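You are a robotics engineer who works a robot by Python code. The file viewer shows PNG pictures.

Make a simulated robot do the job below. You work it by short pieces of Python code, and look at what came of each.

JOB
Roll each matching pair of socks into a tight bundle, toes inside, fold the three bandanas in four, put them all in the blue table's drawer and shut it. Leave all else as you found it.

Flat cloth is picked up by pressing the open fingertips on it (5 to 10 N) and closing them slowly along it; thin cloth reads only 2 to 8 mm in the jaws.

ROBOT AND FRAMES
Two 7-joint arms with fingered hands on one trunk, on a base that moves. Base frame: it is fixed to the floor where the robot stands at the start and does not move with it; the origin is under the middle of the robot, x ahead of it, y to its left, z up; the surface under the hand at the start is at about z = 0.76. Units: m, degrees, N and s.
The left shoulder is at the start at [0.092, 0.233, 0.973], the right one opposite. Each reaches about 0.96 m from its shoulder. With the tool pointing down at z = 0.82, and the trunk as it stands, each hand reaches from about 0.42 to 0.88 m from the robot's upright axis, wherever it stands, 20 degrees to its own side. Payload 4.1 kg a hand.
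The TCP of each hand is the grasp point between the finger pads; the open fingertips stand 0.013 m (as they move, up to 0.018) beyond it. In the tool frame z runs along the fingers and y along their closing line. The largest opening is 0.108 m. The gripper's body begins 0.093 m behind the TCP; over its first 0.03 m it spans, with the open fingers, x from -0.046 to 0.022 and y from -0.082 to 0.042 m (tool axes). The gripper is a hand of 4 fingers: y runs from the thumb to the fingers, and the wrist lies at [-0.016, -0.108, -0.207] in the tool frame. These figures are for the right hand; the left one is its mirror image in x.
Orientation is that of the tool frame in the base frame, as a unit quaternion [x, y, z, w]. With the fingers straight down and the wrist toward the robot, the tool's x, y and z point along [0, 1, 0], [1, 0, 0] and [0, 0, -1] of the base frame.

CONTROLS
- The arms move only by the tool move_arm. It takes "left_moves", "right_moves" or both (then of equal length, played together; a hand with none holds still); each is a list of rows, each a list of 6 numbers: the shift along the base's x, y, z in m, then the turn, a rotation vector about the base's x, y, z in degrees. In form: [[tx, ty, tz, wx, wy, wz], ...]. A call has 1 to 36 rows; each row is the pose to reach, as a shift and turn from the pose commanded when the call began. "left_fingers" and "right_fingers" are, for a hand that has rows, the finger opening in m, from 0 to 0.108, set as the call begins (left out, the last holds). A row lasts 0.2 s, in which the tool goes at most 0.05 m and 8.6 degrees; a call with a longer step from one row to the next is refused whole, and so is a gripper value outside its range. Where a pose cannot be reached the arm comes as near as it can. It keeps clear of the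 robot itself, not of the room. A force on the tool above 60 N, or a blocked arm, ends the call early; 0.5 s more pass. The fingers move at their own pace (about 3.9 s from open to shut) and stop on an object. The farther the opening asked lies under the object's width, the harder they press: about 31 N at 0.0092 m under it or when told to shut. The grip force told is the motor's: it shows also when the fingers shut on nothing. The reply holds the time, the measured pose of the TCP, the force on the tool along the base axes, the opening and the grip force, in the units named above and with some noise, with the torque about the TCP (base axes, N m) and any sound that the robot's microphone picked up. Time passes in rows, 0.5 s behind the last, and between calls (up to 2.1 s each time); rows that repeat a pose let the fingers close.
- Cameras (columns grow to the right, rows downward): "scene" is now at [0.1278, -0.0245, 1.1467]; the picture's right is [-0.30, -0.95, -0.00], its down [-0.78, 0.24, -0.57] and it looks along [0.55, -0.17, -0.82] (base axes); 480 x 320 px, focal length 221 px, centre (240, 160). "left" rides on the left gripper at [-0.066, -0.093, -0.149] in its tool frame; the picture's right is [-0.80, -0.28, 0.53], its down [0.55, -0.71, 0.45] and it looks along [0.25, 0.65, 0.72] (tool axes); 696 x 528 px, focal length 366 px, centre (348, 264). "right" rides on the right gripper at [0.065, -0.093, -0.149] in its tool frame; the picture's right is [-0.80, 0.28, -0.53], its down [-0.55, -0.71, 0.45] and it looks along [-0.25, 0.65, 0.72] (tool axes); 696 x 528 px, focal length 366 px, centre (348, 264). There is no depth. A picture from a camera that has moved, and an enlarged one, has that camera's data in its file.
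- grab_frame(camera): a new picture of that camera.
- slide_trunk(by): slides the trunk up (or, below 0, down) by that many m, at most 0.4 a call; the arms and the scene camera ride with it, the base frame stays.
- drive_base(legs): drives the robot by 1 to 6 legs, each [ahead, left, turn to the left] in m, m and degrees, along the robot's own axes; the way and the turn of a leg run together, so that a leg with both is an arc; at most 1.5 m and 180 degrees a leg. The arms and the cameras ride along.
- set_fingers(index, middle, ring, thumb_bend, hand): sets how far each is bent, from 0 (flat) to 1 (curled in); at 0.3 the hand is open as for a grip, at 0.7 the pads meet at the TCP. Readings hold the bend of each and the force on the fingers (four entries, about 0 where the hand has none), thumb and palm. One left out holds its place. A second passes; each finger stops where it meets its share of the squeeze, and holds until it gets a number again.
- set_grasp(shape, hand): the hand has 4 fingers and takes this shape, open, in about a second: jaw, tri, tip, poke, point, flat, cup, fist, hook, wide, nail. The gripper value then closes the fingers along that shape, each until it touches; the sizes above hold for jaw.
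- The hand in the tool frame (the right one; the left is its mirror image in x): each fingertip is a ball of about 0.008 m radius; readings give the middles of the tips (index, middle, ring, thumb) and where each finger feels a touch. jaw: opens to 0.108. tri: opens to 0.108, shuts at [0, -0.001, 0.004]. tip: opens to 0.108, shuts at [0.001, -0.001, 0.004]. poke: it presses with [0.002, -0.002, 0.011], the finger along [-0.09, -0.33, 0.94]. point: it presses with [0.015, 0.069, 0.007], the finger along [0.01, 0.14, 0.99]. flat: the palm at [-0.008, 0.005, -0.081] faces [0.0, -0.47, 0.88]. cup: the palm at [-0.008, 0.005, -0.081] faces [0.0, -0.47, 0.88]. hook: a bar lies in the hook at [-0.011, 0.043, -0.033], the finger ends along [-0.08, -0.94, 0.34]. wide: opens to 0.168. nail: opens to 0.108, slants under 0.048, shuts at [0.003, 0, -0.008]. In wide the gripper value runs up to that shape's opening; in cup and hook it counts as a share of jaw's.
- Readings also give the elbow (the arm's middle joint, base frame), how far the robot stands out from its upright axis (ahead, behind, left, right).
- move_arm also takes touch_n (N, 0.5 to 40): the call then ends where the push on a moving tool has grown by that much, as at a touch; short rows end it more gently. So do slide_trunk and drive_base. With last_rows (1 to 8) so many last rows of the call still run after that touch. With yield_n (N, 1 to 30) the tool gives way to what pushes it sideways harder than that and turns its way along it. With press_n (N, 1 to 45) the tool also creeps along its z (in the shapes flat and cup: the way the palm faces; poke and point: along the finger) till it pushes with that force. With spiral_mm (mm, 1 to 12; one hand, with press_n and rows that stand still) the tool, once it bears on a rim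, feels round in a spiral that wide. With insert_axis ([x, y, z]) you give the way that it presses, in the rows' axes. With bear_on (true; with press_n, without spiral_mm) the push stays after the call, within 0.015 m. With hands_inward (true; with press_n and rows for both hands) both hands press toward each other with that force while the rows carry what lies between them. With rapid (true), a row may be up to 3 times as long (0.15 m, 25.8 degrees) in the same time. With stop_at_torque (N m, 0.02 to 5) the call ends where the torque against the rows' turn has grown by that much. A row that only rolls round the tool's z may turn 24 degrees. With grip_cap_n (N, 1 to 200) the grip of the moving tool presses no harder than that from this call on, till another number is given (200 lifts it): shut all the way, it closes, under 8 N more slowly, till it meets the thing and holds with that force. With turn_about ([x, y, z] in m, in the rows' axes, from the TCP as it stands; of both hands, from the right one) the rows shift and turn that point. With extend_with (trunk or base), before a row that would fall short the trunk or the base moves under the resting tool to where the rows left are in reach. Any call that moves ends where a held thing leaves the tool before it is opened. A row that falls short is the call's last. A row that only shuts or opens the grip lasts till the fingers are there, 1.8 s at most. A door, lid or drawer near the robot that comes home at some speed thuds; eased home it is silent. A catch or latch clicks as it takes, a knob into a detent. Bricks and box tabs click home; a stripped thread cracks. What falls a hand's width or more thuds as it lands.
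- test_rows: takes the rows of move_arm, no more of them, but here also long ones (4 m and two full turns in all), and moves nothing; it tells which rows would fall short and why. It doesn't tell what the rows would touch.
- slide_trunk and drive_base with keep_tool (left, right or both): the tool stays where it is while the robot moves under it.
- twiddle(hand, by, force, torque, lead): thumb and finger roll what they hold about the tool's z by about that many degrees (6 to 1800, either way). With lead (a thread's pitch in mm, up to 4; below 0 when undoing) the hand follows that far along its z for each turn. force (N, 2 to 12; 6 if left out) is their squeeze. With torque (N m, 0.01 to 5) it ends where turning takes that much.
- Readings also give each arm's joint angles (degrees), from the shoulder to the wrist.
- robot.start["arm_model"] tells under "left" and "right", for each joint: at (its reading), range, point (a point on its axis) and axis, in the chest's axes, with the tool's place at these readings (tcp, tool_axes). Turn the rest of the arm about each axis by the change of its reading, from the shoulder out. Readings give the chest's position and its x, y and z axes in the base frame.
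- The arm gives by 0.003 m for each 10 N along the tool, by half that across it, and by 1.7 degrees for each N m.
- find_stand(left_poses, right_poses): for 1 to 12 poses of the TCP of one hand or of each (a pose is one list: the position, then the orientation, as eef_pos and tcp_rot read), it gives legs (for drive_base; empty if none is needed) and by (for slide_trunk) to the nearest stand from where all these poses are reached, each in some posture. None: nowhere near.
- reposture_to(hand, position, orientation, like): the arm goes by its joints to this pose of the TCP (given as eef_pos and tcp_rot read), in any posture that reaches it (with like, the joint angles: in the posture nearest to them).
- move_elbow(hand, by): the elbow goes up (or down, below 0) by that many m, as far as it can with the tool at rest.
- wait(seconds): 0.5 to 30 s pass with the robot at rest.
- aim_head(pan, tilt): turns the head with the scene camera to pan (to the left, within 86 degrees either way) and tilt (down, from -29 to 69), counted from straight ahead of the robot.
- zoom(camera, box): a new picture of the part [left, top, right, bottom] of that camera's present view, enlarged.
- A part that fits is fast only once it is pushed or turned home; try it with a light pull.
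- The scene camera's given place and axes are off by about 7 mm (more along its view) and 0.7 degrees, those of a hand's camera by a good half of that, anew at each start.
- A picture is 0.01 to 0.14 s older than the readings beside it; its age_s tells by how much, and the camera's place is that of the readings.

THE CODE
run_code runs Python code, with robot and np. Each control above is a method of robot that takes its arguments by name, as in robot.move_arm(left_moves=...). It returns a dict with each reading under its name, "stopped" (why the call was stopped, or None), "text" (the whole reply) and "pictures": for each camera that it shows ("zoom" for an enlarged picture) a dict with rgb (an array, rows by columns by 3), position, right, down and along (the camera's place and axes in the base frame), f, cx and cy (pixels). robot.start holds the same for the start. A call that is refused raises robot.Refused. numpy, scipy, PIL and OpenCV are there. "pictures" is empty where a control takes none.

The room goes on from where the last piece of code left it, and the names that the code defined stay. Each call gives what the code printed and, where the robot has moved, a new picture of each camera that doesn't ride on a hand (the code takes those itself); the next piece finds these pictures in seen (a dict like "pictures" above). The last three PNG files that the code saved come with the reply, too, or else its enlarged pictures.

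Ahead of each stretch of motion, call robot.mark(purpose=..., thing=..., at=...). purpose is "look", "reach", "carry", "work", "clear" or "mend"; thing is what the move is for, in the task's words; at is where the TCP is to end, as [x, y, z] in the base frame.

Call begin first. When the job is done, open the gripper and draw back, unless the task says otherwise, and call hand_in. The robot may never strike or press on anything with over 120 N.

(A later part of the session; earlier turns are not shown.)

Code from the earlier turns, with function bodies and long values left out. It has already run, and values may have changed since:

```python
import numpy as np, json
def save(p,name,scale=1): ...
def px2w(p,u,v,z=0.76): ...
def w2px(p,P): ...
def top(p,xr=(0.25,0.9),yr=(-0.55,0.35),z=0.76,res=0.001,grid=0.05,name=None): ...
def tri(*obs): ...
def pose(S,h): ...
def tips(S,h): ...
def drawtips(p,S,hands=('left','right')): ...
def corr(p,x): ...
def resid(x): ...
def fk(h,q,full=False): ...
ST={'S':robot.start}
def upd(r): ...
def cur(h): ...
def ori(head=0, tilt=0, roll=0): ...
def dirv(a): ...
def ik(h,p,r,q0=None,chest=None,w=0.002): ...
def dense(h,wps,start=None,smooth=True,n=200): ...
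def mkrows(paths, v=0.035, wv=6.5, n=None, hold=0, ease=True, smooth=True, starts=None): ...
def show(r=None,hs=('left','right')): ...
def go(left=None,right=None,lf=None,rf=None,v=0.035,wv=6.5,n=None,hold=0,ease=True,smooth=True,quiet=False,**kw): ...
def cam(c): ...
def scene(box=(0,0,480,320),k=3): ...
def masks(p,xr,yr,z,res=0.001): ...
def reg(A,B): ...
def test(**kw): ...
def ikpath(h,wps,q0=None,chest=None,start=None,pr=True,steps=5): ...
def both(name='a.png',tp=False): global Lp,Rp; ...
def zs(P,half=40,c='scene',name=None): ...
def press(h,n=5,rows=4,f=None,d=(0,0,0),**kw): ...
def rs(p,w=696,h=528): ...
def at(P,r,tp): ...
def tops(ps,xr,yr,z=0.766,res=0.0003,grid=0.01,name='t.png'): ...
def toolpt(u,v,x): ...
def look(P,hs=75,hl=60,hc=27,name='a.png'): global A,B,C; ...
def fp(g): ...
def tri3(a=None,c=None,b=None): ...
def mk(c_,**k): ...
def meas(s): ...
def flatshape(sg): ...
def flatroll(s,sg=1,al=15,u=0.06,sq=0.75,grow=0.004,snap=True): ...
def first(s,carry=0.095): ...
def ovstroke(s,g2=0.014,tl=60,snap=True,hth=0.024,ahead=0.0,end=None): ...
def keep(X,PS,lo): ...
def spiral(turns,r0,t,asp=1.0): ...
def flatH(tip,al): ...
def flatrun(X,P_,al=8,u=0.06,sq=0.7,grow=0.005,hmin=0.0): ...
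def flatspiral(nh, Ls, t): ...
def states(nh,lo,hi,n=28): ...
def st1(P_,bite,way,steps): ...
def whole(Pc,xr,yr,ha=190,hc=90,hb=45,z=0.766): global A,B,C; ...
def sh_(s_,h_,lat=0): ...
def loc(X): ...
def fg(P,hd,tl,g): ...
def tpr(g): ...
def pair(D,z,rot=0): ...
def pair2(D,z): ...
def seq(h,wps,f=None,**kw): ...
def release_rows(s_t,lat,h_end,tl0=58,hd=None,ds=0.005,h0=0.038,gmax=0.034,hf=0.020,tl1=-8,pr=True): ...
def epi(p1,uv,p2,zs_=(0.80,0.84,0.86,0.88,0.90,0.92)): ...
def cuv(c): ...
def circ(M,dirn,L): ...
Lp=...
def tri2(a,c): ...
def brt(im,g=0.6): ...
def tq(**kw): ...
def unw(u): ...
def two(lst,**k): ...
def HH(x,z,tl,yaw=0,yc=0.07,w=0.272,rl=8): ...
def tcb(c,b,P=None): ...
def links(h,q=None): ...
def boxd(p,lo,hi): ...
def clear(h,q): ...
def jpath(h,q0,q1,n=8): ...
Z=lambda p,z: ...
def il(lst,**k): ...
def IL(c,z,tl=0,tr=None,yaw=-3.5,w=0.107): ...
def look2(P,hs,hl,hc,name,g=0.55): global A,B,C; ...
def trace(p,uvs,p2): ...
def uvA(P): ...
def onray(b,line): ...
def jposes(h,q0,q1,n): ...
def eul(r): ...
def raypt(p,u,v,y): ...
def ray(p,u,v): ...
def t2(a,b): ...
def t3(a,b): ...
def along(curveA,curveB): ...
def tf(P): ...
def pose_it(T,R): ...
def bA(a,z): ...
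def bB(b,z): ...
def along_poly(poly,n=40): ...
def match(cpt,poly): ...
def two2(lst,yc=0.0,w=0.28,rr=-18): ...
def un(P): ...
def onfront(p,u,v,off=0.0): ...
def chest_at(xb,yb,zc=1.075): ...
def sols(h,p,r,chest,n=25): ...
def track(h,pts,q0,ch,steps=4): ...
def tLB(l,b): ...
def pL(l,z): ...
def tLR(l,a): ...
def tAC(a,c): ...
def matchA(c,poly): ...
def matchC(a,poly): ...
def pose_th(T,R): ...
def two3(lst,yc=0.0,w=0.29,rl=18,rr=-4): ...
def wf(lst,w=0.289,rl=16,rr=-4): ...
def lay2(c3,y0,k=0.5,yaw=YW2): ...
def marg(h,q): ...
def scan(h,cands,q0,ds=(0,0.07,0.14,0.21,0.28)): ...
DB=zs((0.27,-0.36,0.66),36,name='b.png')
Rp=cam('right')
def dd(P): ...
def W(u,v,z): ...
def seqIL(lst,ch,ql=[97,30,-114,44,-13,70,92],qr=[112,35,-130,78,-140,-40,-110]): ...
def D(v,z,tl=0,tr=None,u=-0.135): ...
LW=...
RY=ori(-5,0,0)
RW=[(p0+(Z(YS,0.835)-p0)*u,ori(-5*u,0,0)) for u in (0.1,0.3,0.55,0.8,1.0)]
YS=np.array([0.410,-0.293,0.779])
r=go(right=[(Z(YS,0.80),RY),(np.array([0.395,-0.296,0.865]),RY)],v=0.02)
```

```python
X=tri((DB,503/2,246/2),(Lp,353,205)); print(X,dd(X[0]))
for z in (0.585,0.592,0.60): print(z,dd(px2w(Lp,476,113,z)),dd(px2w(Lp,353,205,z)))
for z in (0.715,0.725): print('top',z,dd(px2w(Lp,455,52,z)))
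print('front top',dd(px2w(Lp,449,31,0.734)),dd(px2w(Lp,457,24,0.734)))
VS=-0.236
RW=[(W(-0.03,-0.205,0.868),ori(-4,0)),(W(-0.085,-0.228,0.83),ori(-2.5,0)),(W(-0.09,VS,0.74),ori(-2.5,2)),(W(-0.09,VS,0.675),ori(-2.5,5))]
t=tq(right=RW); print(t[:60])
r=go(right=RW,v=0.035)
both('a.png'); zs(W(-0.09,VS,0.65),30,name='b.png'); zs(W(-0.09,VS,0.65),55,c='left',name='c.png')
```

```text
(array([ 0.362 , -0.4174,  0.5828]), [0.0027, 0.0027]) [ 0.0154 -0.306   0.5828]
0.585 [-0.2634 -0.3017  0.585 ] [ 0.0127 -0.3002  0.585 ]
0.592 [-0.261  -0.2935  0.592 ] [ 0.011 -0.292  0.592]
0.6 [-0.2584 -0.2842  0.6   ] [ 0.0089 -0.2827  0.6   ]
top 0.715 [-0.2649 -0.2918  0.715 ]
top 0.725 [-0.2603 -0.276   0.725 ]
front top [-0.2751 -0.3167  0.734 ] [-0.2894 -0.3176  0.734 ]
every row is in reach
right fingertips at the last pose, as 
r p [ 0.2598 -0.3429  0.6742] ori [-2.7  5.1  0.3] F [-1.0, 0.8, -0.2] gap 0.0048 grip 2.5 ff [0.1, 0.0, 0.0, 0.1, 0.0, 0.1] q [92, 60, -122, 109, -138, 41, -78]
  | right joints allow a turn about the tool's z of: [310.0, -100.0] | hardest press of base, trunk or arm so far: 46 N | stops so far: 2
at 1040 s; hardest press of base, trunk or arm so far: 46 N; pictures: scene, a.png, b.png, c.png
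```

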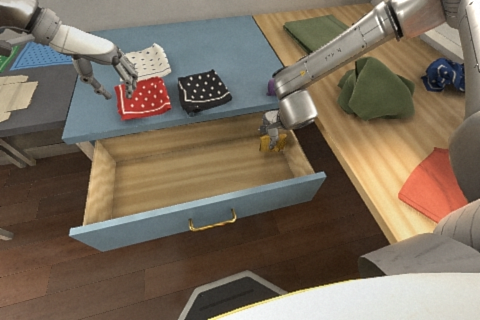

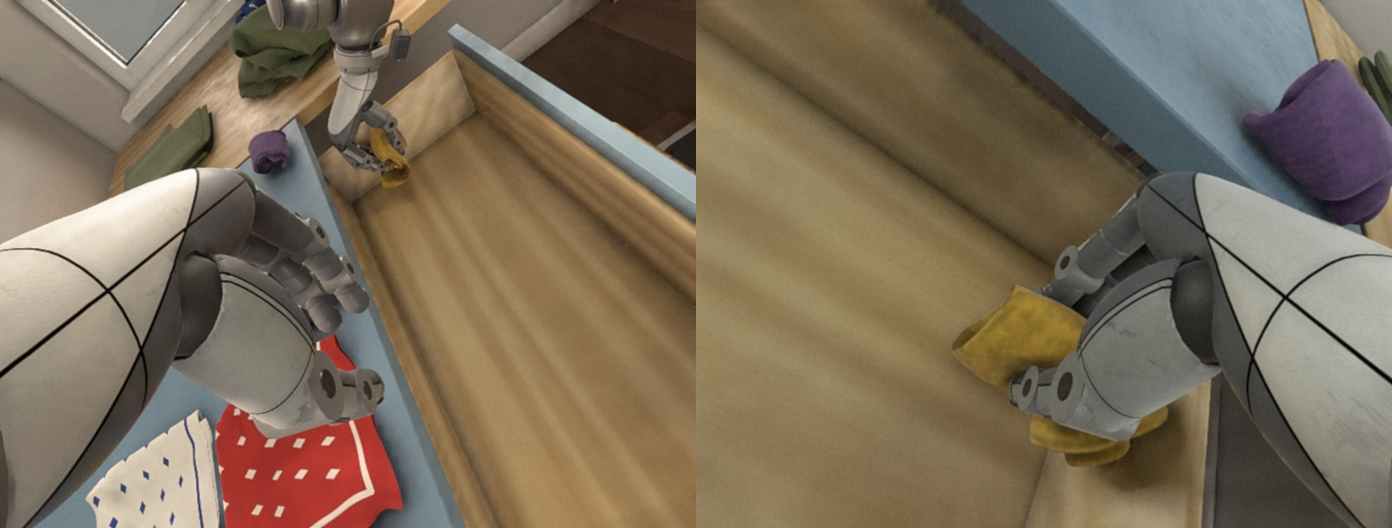

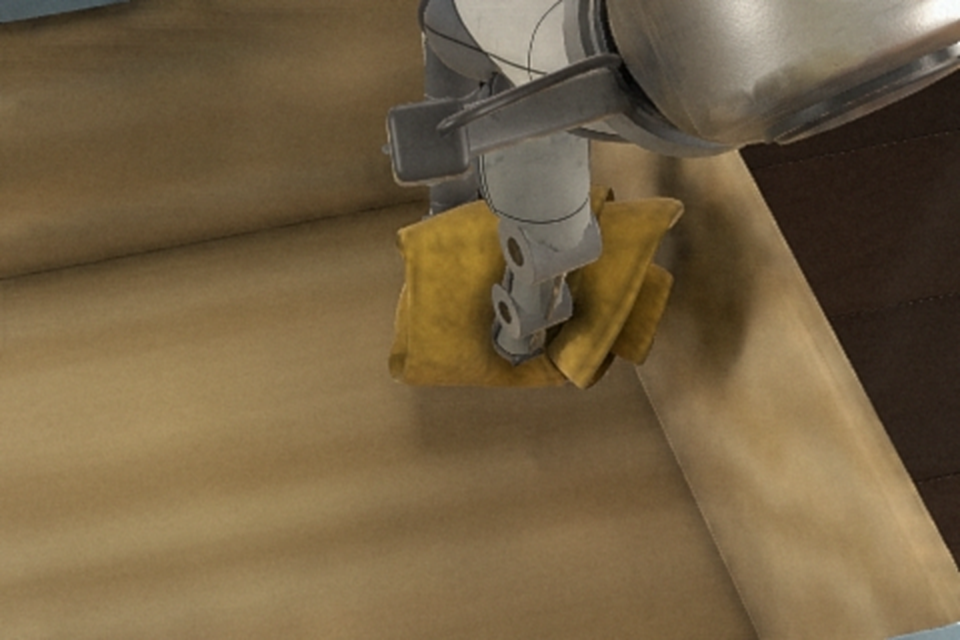

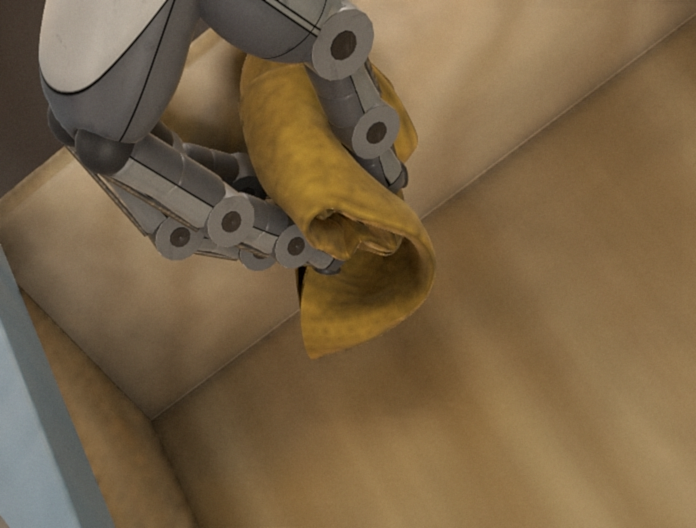

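```python
ZF=0.582
RW=[(W(-0.093,VS,0.635),ori(-2.5,8)),(W(-0.115,VS,ZF+0.024),ori(-2.5,13))]
r=go(right=RW,v=0.015)
zs(W(-0.10,VS,0.61),45,c='left',name='a.png')
robot.mark(purpose="clear",thing="yellow socks",at=list(W(-0.10,VS,0.70)))
r=go(right=[(W(-0.103,VS,ZF+0.028),ori(-2.5,10))],rf=0.08,n=14,ease=False)
zs(W(-0.10,VS,0.61),45,c='left',name='b.png'); both('c.png')
```

```text
r p [ 0.2352 -0.3419  0.6074] ori [-2.7 13.   0. ] F [-0.2, 2.4, 0.0] gap 0.0048 grip 2.8 ff [0.0, 0.1, 0.0, 0.0, 0.1, 0.1] q [87, 54, -125, 101, -132, 35, -82]
  | right joints allow a turn about the tool's z of: [330.0, -110.0] | hardest press of base, trunk or arm so far: 46 N | stops so far: 2
r p [ 0.2469 -0.3425  0.6114] ori [-2.7  9.6 -0.3] F [-1.4, 1.0, 5.8] gap 0.0788 grip 0.0 ff [0.1, 0.0, 0.0, 0.1, 0.1, 0.0] q [86, 54, -123, 102, -137, 38, -79]
  | right joints allow a turn about the tool's z of: [320.0, -110.0] | hardest press of base, trunk or arm so far: 46 N | stops so far: 2
at 1045 s; hardest press of base, trunk or arm so far: 46 N; pictures: scene, a.png, b.png, c.png
```

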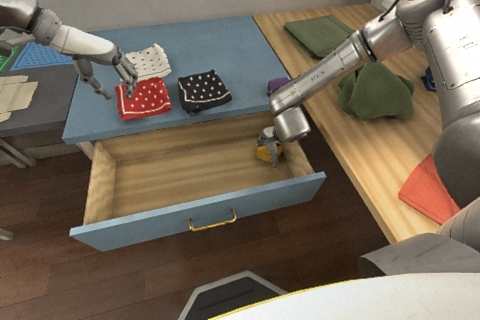

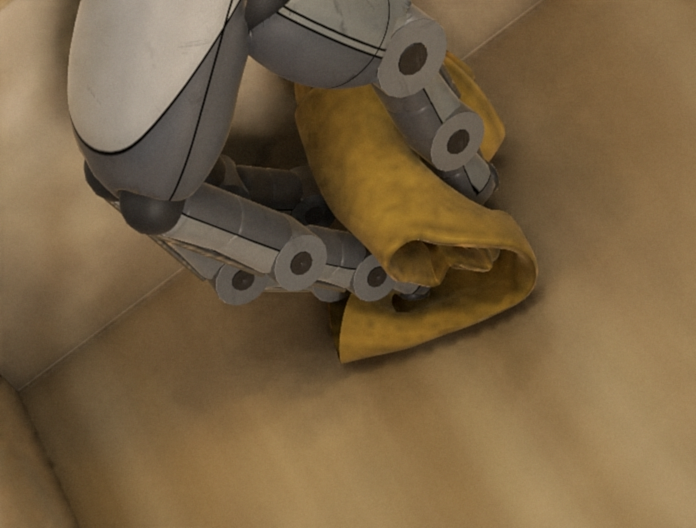

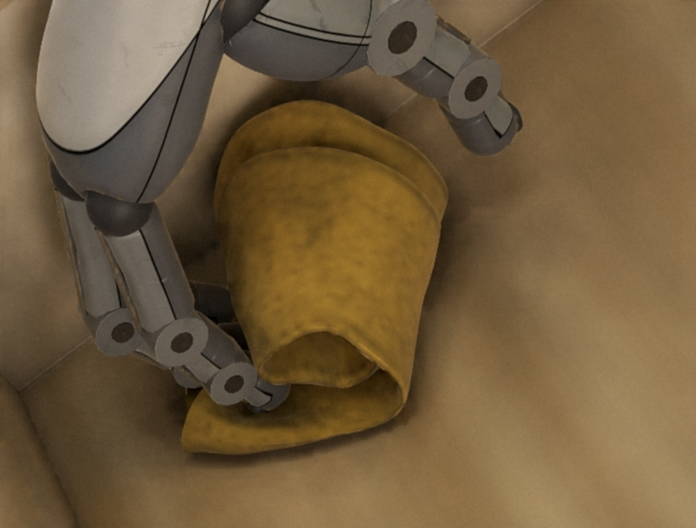

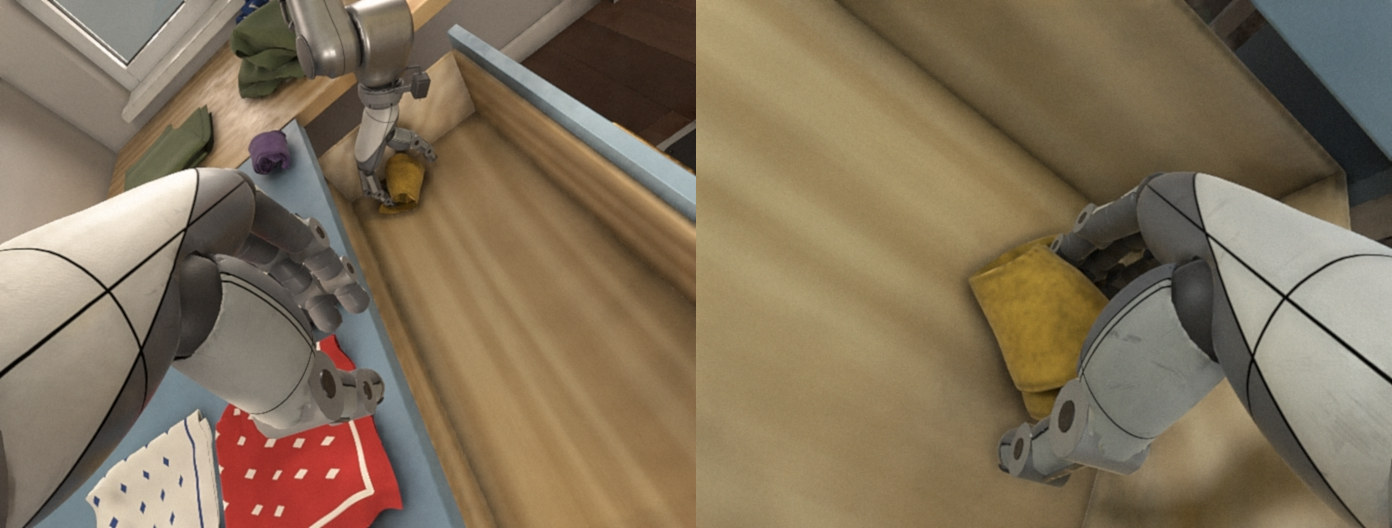

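```python
RW=[(W(-0.091,VS,ZF+0.036),ori(-2.5,6)),(W(-0.092,VS,0.66),ori(-2.5,2))]
r=go(right=RW,v=0.015)
zs(W(-0.10,VS,0.61),45,c='left',name='a.png'); zs((0.405,-0.415,0.78),30,c='left',name='b.png'); both('c.png')
```

```text
r p [ 0.2578 -0.3426  0.6581] ori [-2.1  2.3 -0.1] F [-0.6, 1.4, -1.9] gap 0.0791 grip 0.0 ff [0.0, 0.1, 0.1, 0.0, 0.1, 0.0] q [87, 60, -118, 110, -146, 45, -75]
  | right joints allow a turn about the tool's z of: [310.0, -110.0] | hardest press of base, trunk or arm so far: 46 N | stops so far: 2
at 1049 s; hardest press of base, trunk or arm so far: 46 N; pictures: scene, a.png, b.png, c.png
```

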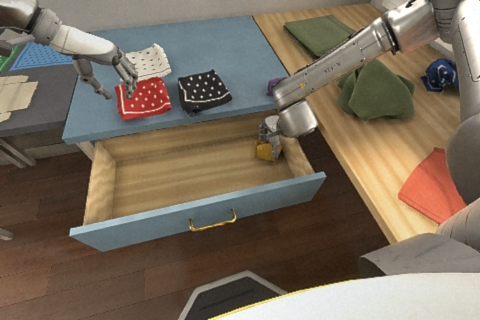

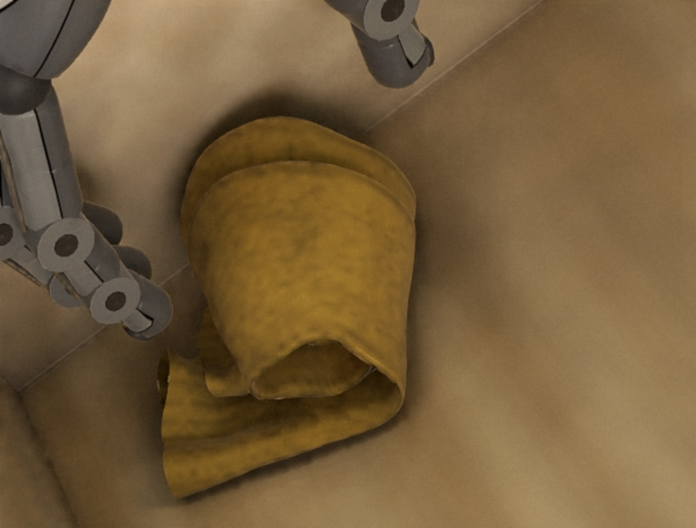

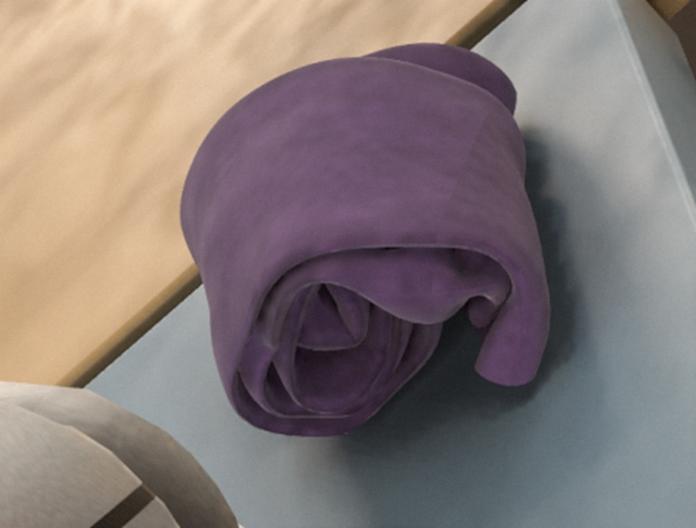

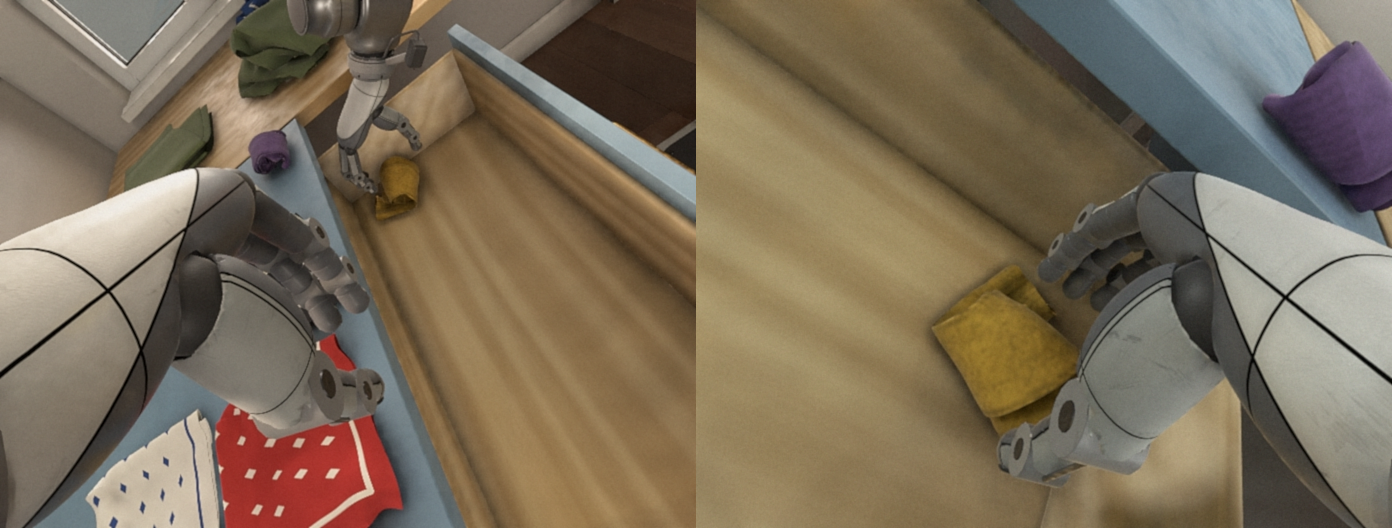

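```python
Ya=zs(W(-0.09,VS,0.60),90,c='right',name='a.png')
Yl=zs(W(-0.10,VS,0.60),45,c='left',name='b.png')
tops([Ya,Yl],(0.17,0.35),(-0.42,-0.26),z=0.59,name='c.png')
```

```text
at 1049 s; hardest press of base, trunk or arm so far: 46 N; pictures: a.png, b.png, c.png
```

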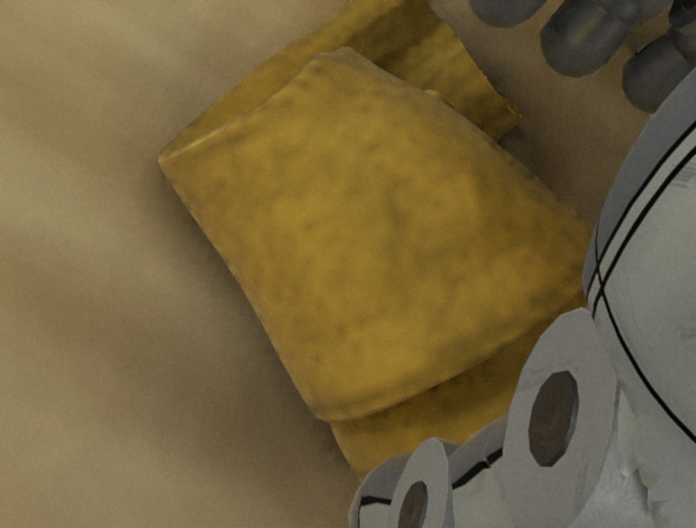

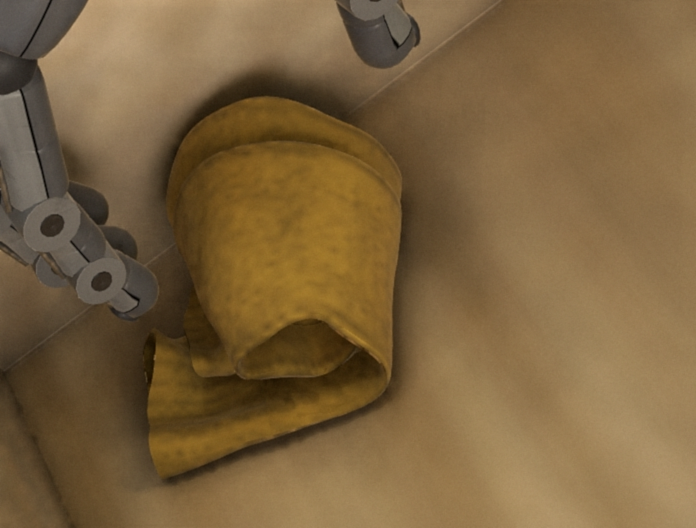

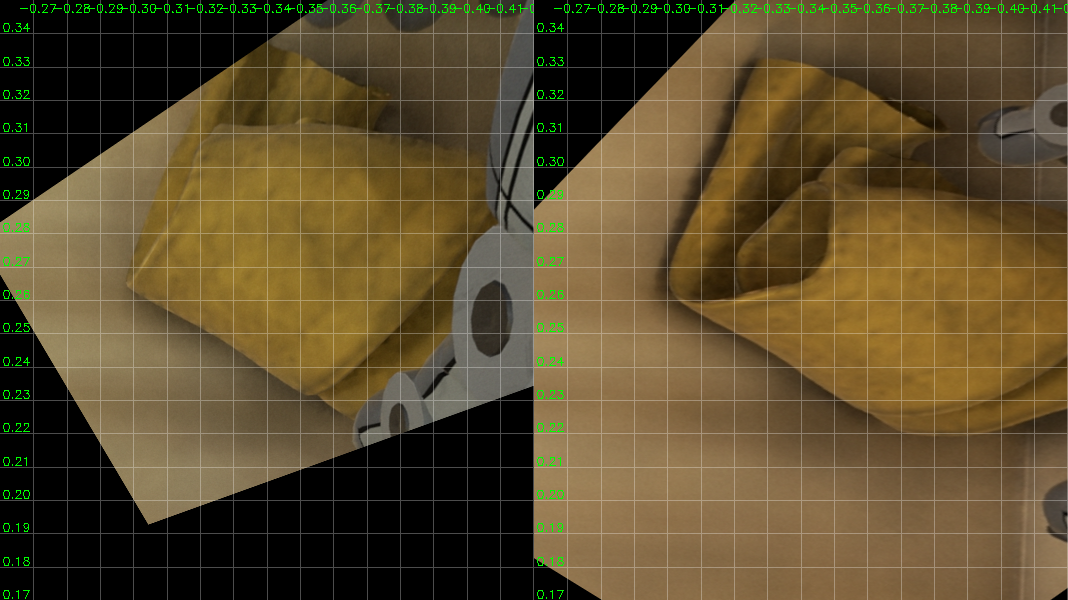

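```python
def curve_tri(pa,ca,pb,cb):
    def dn(c):
        c=np.array(c,float); t=np.linspace(0,len(c)-1,60); return np.c_[np.interp(t,range(len(c)),c[:,0]),np.interp(t,range(len(c)),c[:,1])]
    B=dn(cb)
    for a_ in ca:
        best=min((tri((pa,*a_),(pb,*b_)) for b_ in B),key=lambda x:x[1][0]); print(best)
print('outer right edge'); curve_tri(Ya,[(330,420),(400,398),(470,365),(540,327)],Yl,[(400,195),(370,165),(330,147),(290,142),(250,147),(215,163),(185,190),(175,215)])
print('left end arch'); curve_tri(Ya,[(165,157),(230,125),(280,90),(320,57)],Yl,[(388,370),(365,345),(330,323),(300,320),(270,333),(243,348),(235,368)])
```

```text
outer right edge
(array([ 0.2269, -0.3472,  0.6109]), [0.0, 0.0])
(array([ 0.2318, -0.3534,  0.6245]), [0.0003, 0.0003])
(array([ 0.2405, -0.3614,  0.6324]), [0.0001, 0.0001])
(array([ 0.253 , -0.3729,  0.6339]), [0.0001, 0.0001])
left end arch
(array([ 0.2594, -0.2971,  0.6056]), [0.0001, 0.0001])
(array([ 0.264 , -0.303 ,  0.6224]), [0.0001, 0.0001])
(array([ 0.2727, -0.3076,  0.628 ]), [0.0002, 0.0002])
(array([ 0.2843, -0.3122,  0.6269]), [0.0001, 0.0001])
at 1049 s; hardest press of base, trunk or arm so far: 46 N; pictures: none, as the robot has not moved
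```

```python
robot.mark(purpose="work",thing="yellow socks",at=[0.274,-0.342,0.637])
RR=ori(-6,0,0)
r=go(right=[(np.array([0.232,-0.334,0.658]),RR),(np.array([0.232,-0.334,0.639]),RR)],rf=0.04,n=8)
zs(W(-0.09,VS,0.61),45,c='left',name='a.png')
r=go(right=[(np.array([0.253,-0.338,0.637]),RR),(np.array([0.274,-0.342,0.636]),RR)],v=0.007)
zs(W(-0.09,VS,0.61),45,c='left',name='b.png'); both('c.png')
```

```text
r p [ 0.2316 -0.3336  0.6388] ori [-6.   0.   0.3] F [-1.1, 3.0, 0.4] gap 0.0393 grip 0.1 ff [0.0, 0.0, 0.0, 0.0, 0.1, 0.1] q [82, 59, -115, 115, -154, 54, -66]
  | right joints allow a turn about the tool's z of: [300.0, -110.0] | hardest press of base, trunk or arm so far: 46 N | stops so far: 2
r p [ 0.2741 -0.3426  0.6358] ori [-6.   0.2 -0.2] F [-3.1, 3.3, -0.3] gap 0.04 grip 0.1 ff [0.0, 0.0, 0.1, 0.0, 0.0, 0.1] q [83, 57, -116, 107, -149, 48, -70]
  | right joints allow a turn about the tool's z of: [300.0, -110.0] | hardest press of base, trunk or arm so far: 46 N | stops so far: 2
at 1053 s; hardest press of base, trunk or arm so far: 46 N; pictures: scene, a.png, b.png, c.png
```

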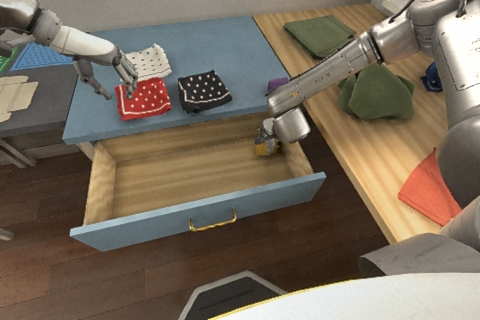

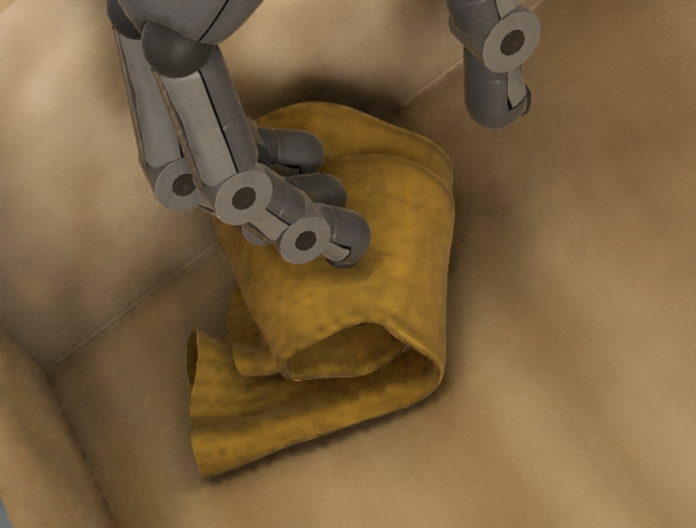

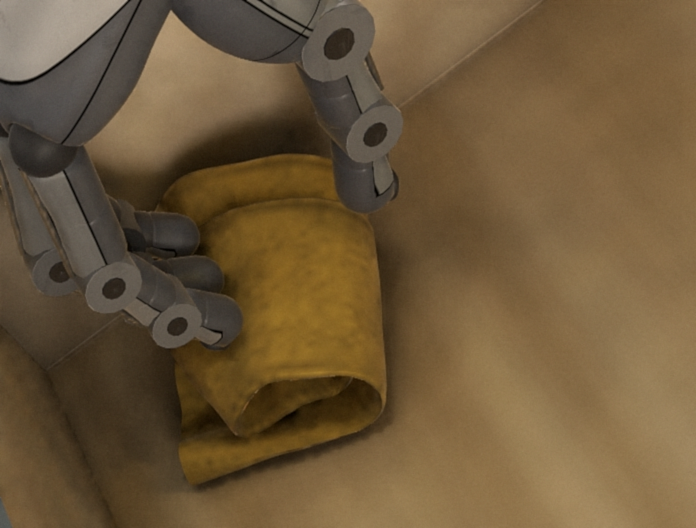

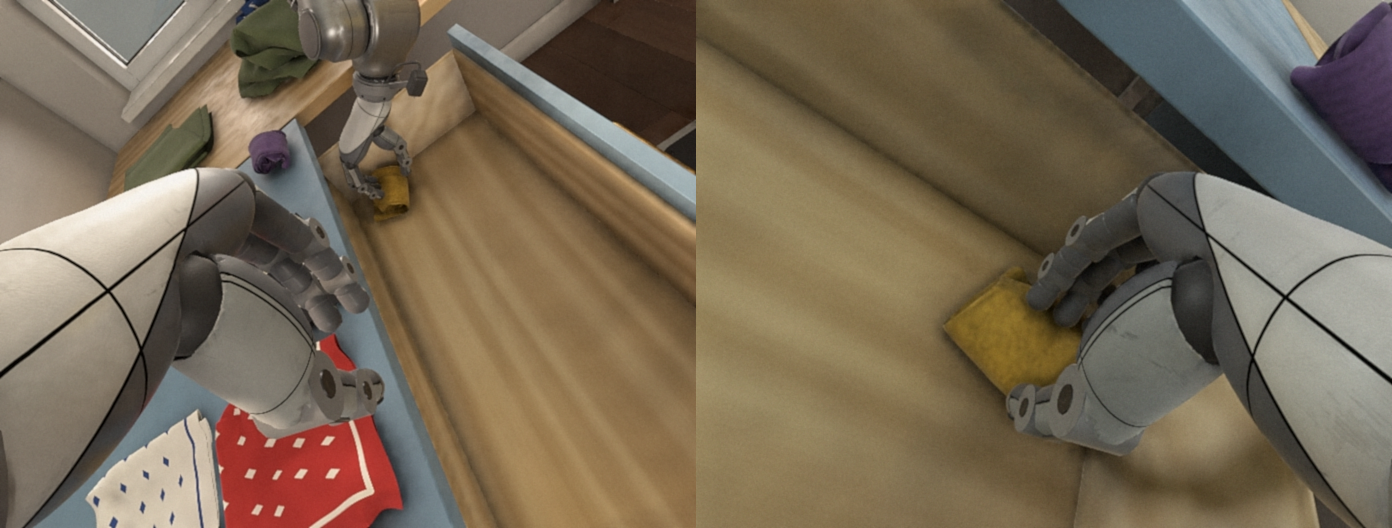

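```python
PS=np.array([0.402,-0.413,0.779]); RP=ori(-8,0,0)
robot.mark(purpose="reach",thing="purple socks",at=list(PS))
r=go(right=[(np.array([0.272,-0.342,0.652]),RR),(np.array([0.255,-0.343,0.72]),RR),(np.array([0.262,-0.36,0.81]),RR),(np.array([0.33,-0.395,0.853]),RP),(Z(PS,0.84),RP)],rf=0.062,v=0.035)
zs(W(-0.07,VS,0.60),45,c='left',name='a.png'); both('b.png')
tops([Rp,zs(PS,20)],(0.34,0.48),(-0.50,-0.35),z=0.785,name='c.png')
```

```text
r p [ 0.4027 -0.4131  0.8401] ori [-7.9 -0.1  0.2] F [-1.7, 2.3, -1.1] gap 0.0601 grip 0.0 ff [0.0, 0.0, 0.1, 0.0, 0.1, 0.0] q [105, 67, -123, 87, -98, 34, -121]
  | right joints allow a turn about the tool's z of: [150.0, -10.0] | hardest press of base, trunk or arm so far: 46 N | stops so far: 2
at 1057 s; hardest press of base, trunk or arm so far: 46 N; pictures: scene, a.png, b.png, c.png
```

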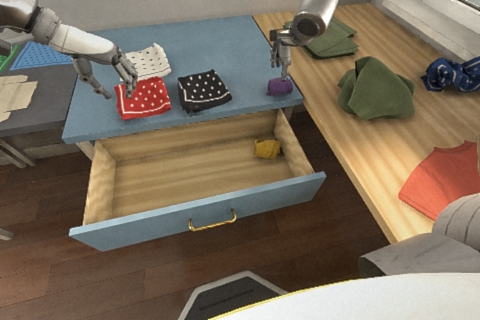

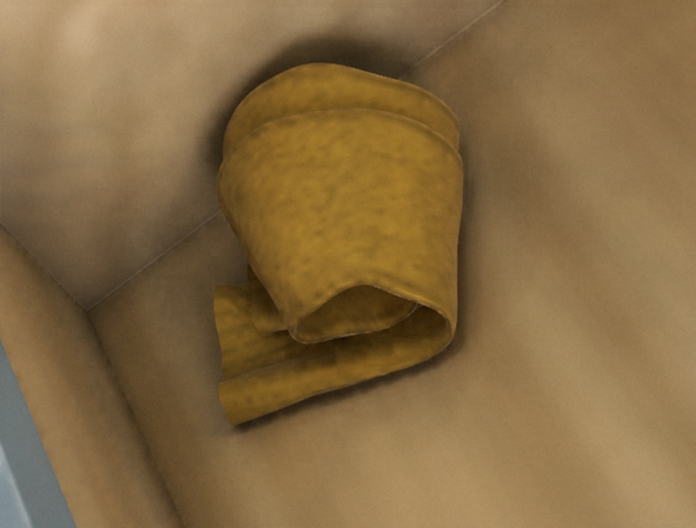

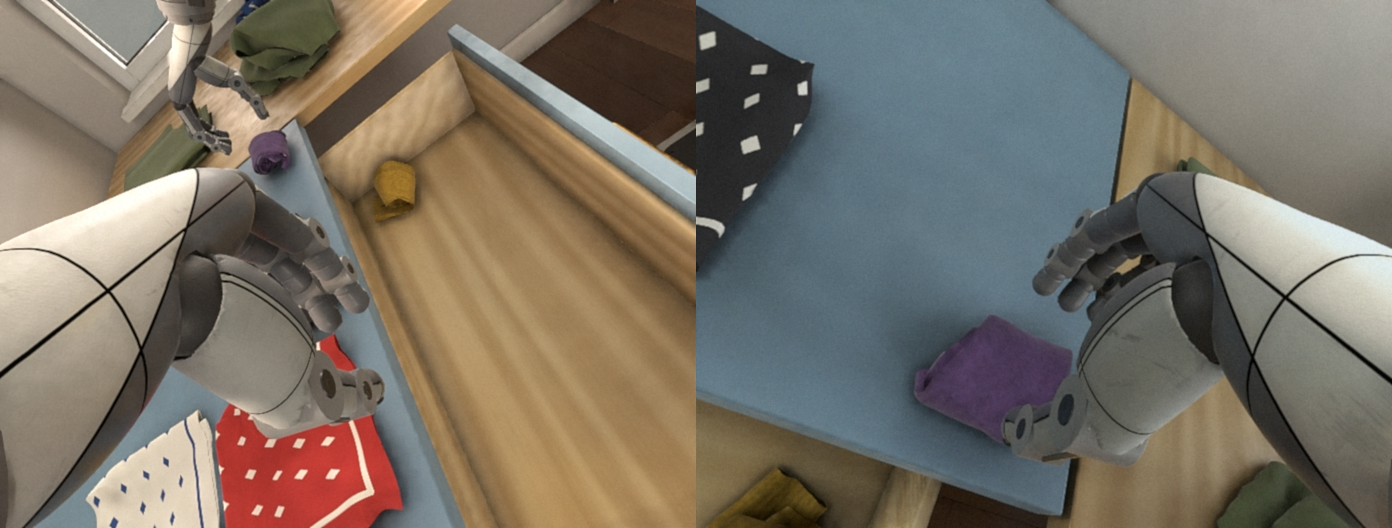

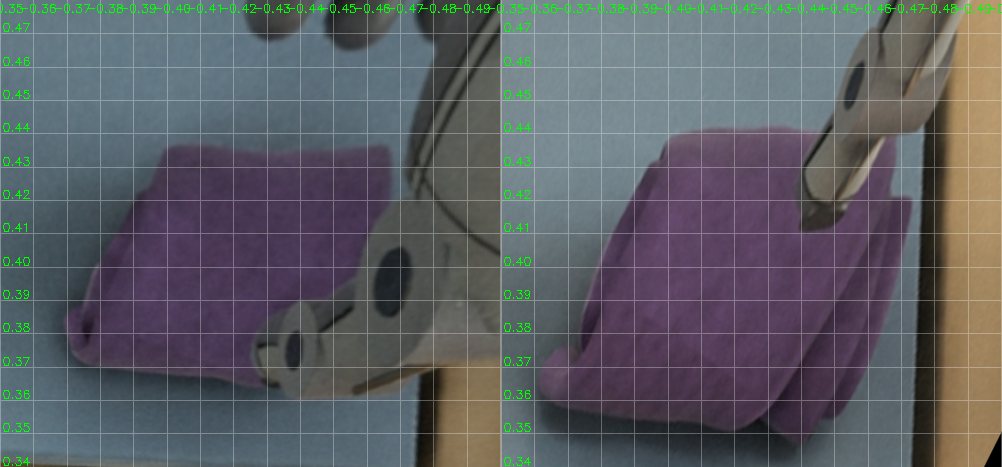

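```python
PS=np.array([0.402,-0.414,0.781]); RP=ori(-6,0,0)
r=go(right=[(Z(PS,0.828),RP),(Z(PS,0.81),RP),(PS,RP)],rf=0.092,n=9)
zs(PS,35,c='left',name='a.png')
r=upd(robot.move_arm(right_moves=[[0]*6]*12,right_fingers=0.014,grip_cap_n=2.5)); show(r,('right',))
zs(PS,35,c='left',name='b.png'); zs(PS,24,name='c.png')
```

```text
r p [ 0.4018 -0.4139  0.7808] ori [-6.5  0.   0.2] F [0.9, 3.0, -0.5] gap 0.0937 grip 0.2 ff [0.0, 0.1, 0.0, 0.0, 0.1, 0.0] q [99, 64, -124, 85, -105, 29, -115]
  | right joints allow a turn about the tool's z of: [150.0, -10.0] | hardest press of base, trunk or arm so far: 46 N | stops so far: 2
r p [ 0.4017 -0.414   0.781 ] ori [-6.3  0.   0.2] F [1.0, 3.1, 0.1] gap 0.0199 grip 2.9 ff [0.1, 0.0, 0.0, 0.1, 0.0, 0.1] q [99, 64, -124, 85, -105, 29, -115]
  | right joints allow a turn about the tool's z of: [150.0, -10.0] | hardest press of base, trunk or arm so far: 46 N | stops so far: 2
at 1063 s; hardest press of base, trunk or arm so far: 46 N; pictures: scene, a.png, b.png, c.png
```

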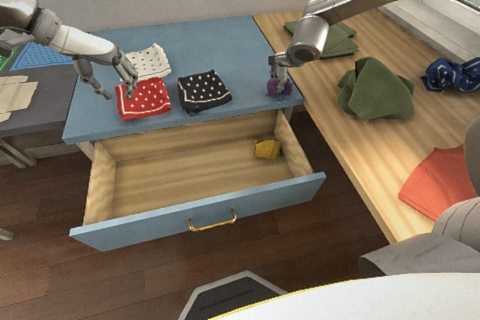

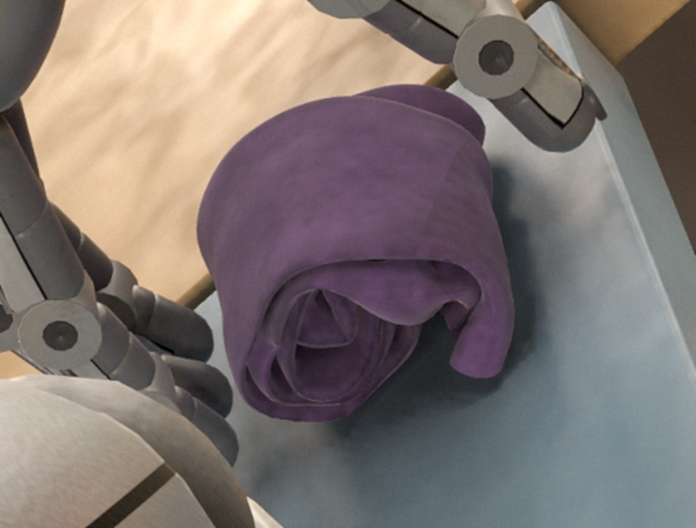

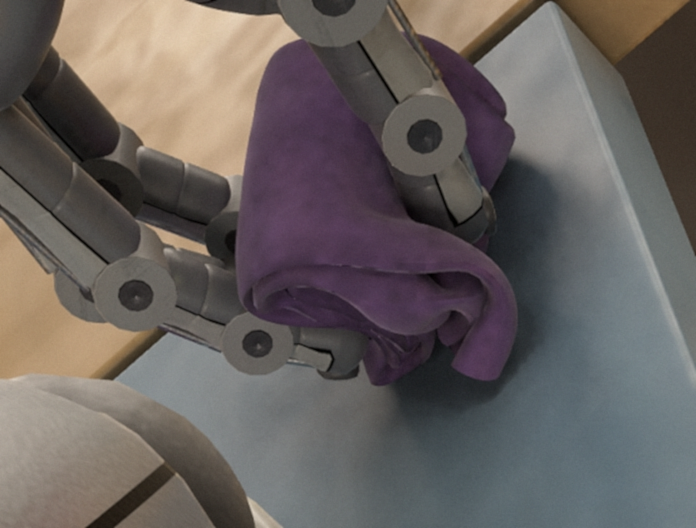

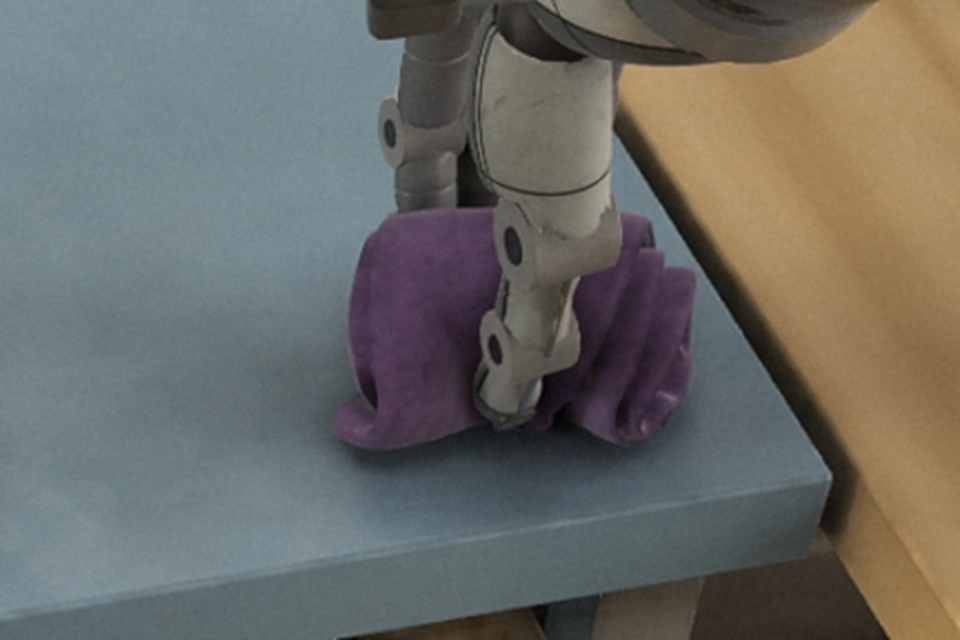

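```python
VP=-0.236
robot.mark(purpose="carry",thing="purple socks",at=list(W(-0.165,VP,ZF+0.023)))
RW=[(Z(PS,0.80),RP),(np.array([0.37,-0.405,0.835]),RP),(np.array([0.28,-0.365,0.825]),ori(-4,1)),(W(-0.145,VP,0.755),ori(-2.5,3)),(W(-0.163,VP,0.66),ori(-2.5,4)),(W(-0.165,VP,0.635),ori(-2.5,4))]
print(tq(right=RW)[:40])
r=go(right=RW,v=0.032)
zs(W(-0.13,VS,0.61),55,c='left',name='a.png'); both('b.png'); zs(W(-0.15,VS,0.61),28,name='c.png')
```

```text
every row is in reach
right fingertips a
r p [ 0.1848 -0.3393  0.6346] ori [-2.4  3.8 -0.3] F [1.1, 1.4, 0.2] gap 0.0182 grip 2.7 ff [0.0, 0.1, 0.0, 0.1, 0.0, 0.0] q [80, 62, -115, 120, -154, 54, -70]
  | right joints allow a turn about the tool's z of: [300.0, -100.0] | hardest press of base, trunk or arm so far: 46 N | stops so far: 2
at 1067 s; hardest press of base, trunk or arm so far: 46 N; pictures: scene, a.png, b.png, c.png
```

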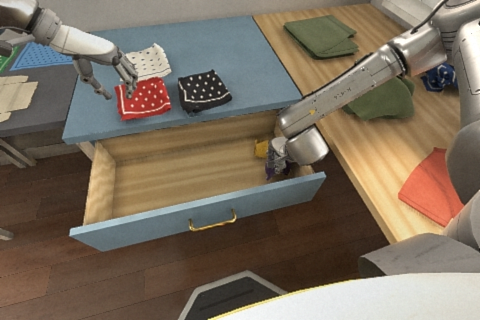

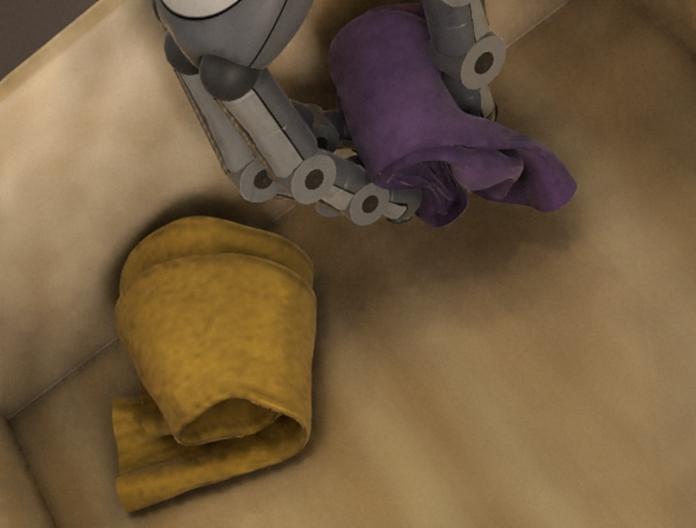

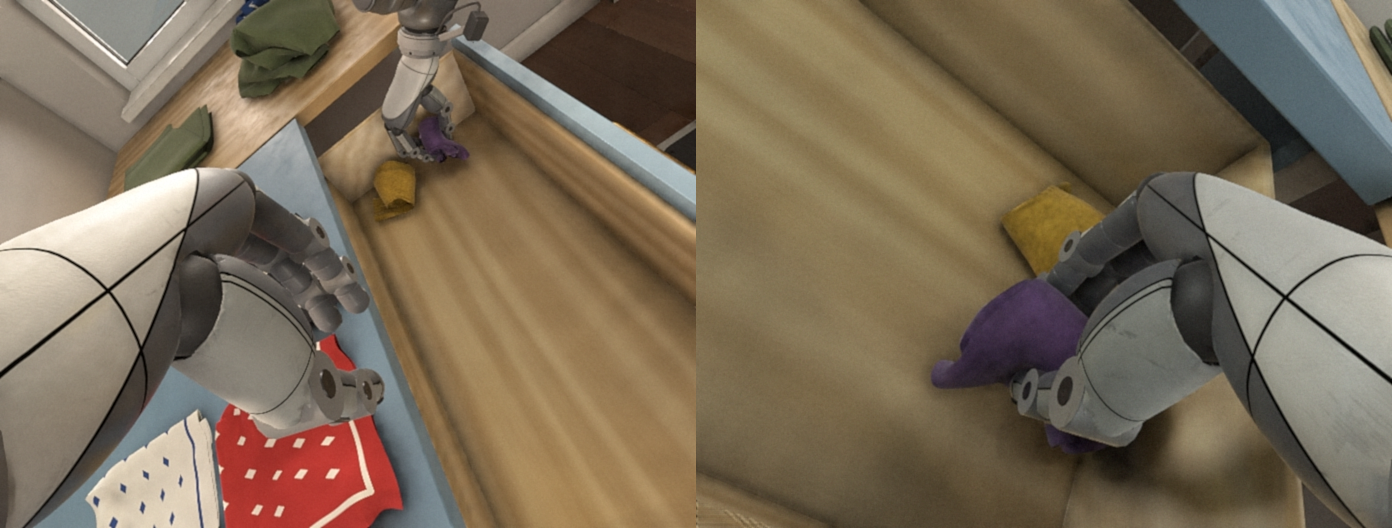

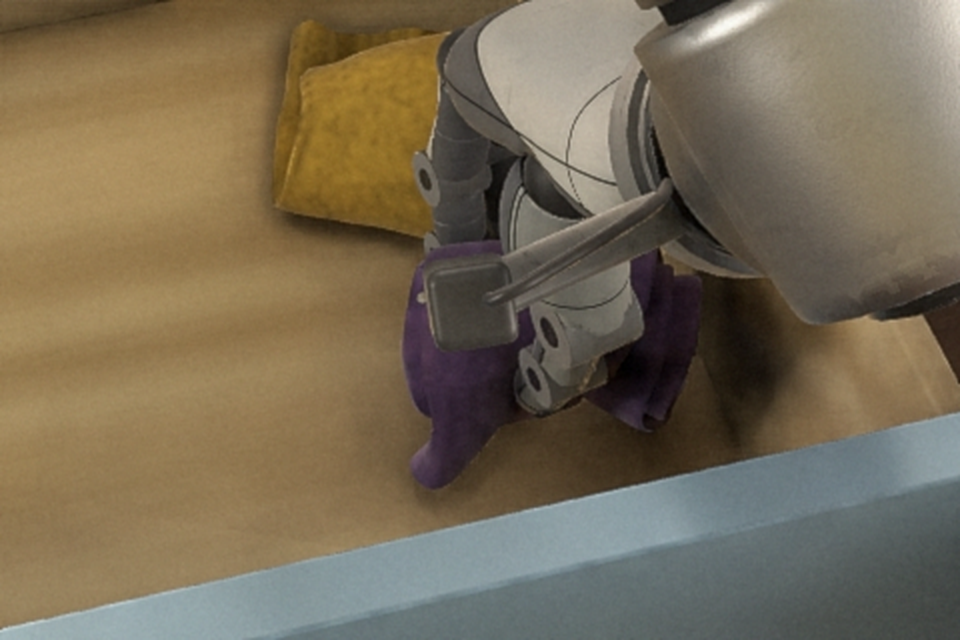

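```python
Pl=zs(W(-0.13,VS,0.61),55,c='left'); Ps=zs(W(-0.15,VS,0.61),28)
X=tri((Rp,243,376),(Ps,432/2,468/2),(Pl,558,193)); print(X,dd(X[0]))
print(dd(cur('right')[0]))
print(dd(px2w(Pl,443,222,0.612)),dd(px2w(Pl,443,222,0.62)))
zs(W(-0.18,VS+0.02,0.62),70,c='right',name='a.png')
```

```text
(array([ 0.154 , -0.3048,  0.6111]), [0.0015, 0.0017, 0.0003]) [-0.1974 -0.2026  0.6111]
[-0.1651 -0.2357  0.6346]
[-0.1634 -0.2226  0.612 ] [-0.1624 -0.2142  0.62  ]
at 1068 s; hardest press of base, trunk or arm so far: 46 N; pictures: a.png
```

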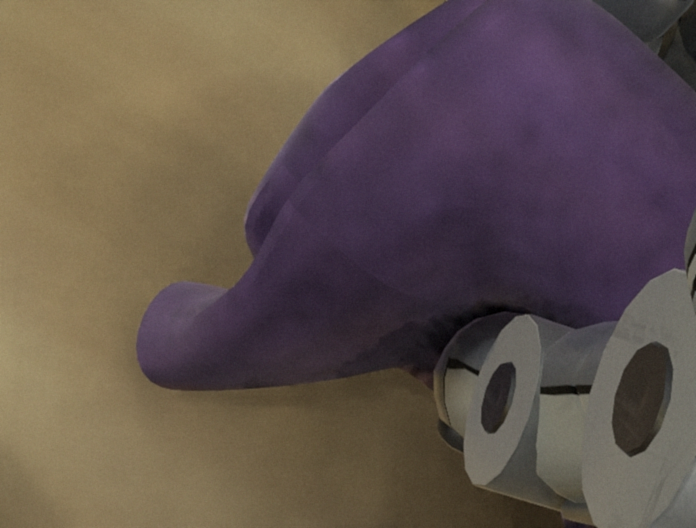

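```python
r=go(right=[(W(-0.160,VP,0.612),ori(-2.5,4)),(W(-0.168,VP,0.606),ori(-2.5,5)),(W(-0.176,VP,0.604),ori(-2.5,5))],v=0.008)
zs(W(-0.15,VS,0.60),50,c='left',name='a.png')
robot.mark(purpose="clear",thing="purple socks",at=list(W(-0.16,VP,0.70)))
r=go(right=[(W(-0.170,VP,0.607),ori(-2.5,5))],rf=0.085,n=13,ease=False)
zs(W(-0.15,VS,0.60),50,c='left',name='b.png'); both('c.png')
```

```text
r p [ 0.1744 -0.3387  0.6056] ori [-2.2  4.9 -0.1] F [2.4, 1.8, 2.7] gap 0.0183 grip 2.4 ff [0.0, 0.0, 0.0, 0.0, 0.0, 0.0] q [76, 60, -115, 119, -156, 54, -69]
  | right joints allow a turn about the tool's z of: [310.0, -110.0] | hardest press of base, trunk or arm so far: 46 N | stops so far: 2
r p [ 0.1796 -0.3397  0.6065] ori [-2.8  5.1 -0. ] F [-3.1, 2.4, 1.8] gap 0.0847 grip 0.0 ff [0.1, 3.1, 0.1, 0.0, 0.0, 0.1] q [76, 60, -115, 118, -155, 53, -69]
  | right joints allow a turn about the tool's z of: [310.0, -110.0] | hardest press of base, trunk or arm so far: 46 N | stops so far: 2
at 1073 s; hardest press of base, trunk or arm so far: 46 N; pictures: scene, a.png, b.png, c.png
```

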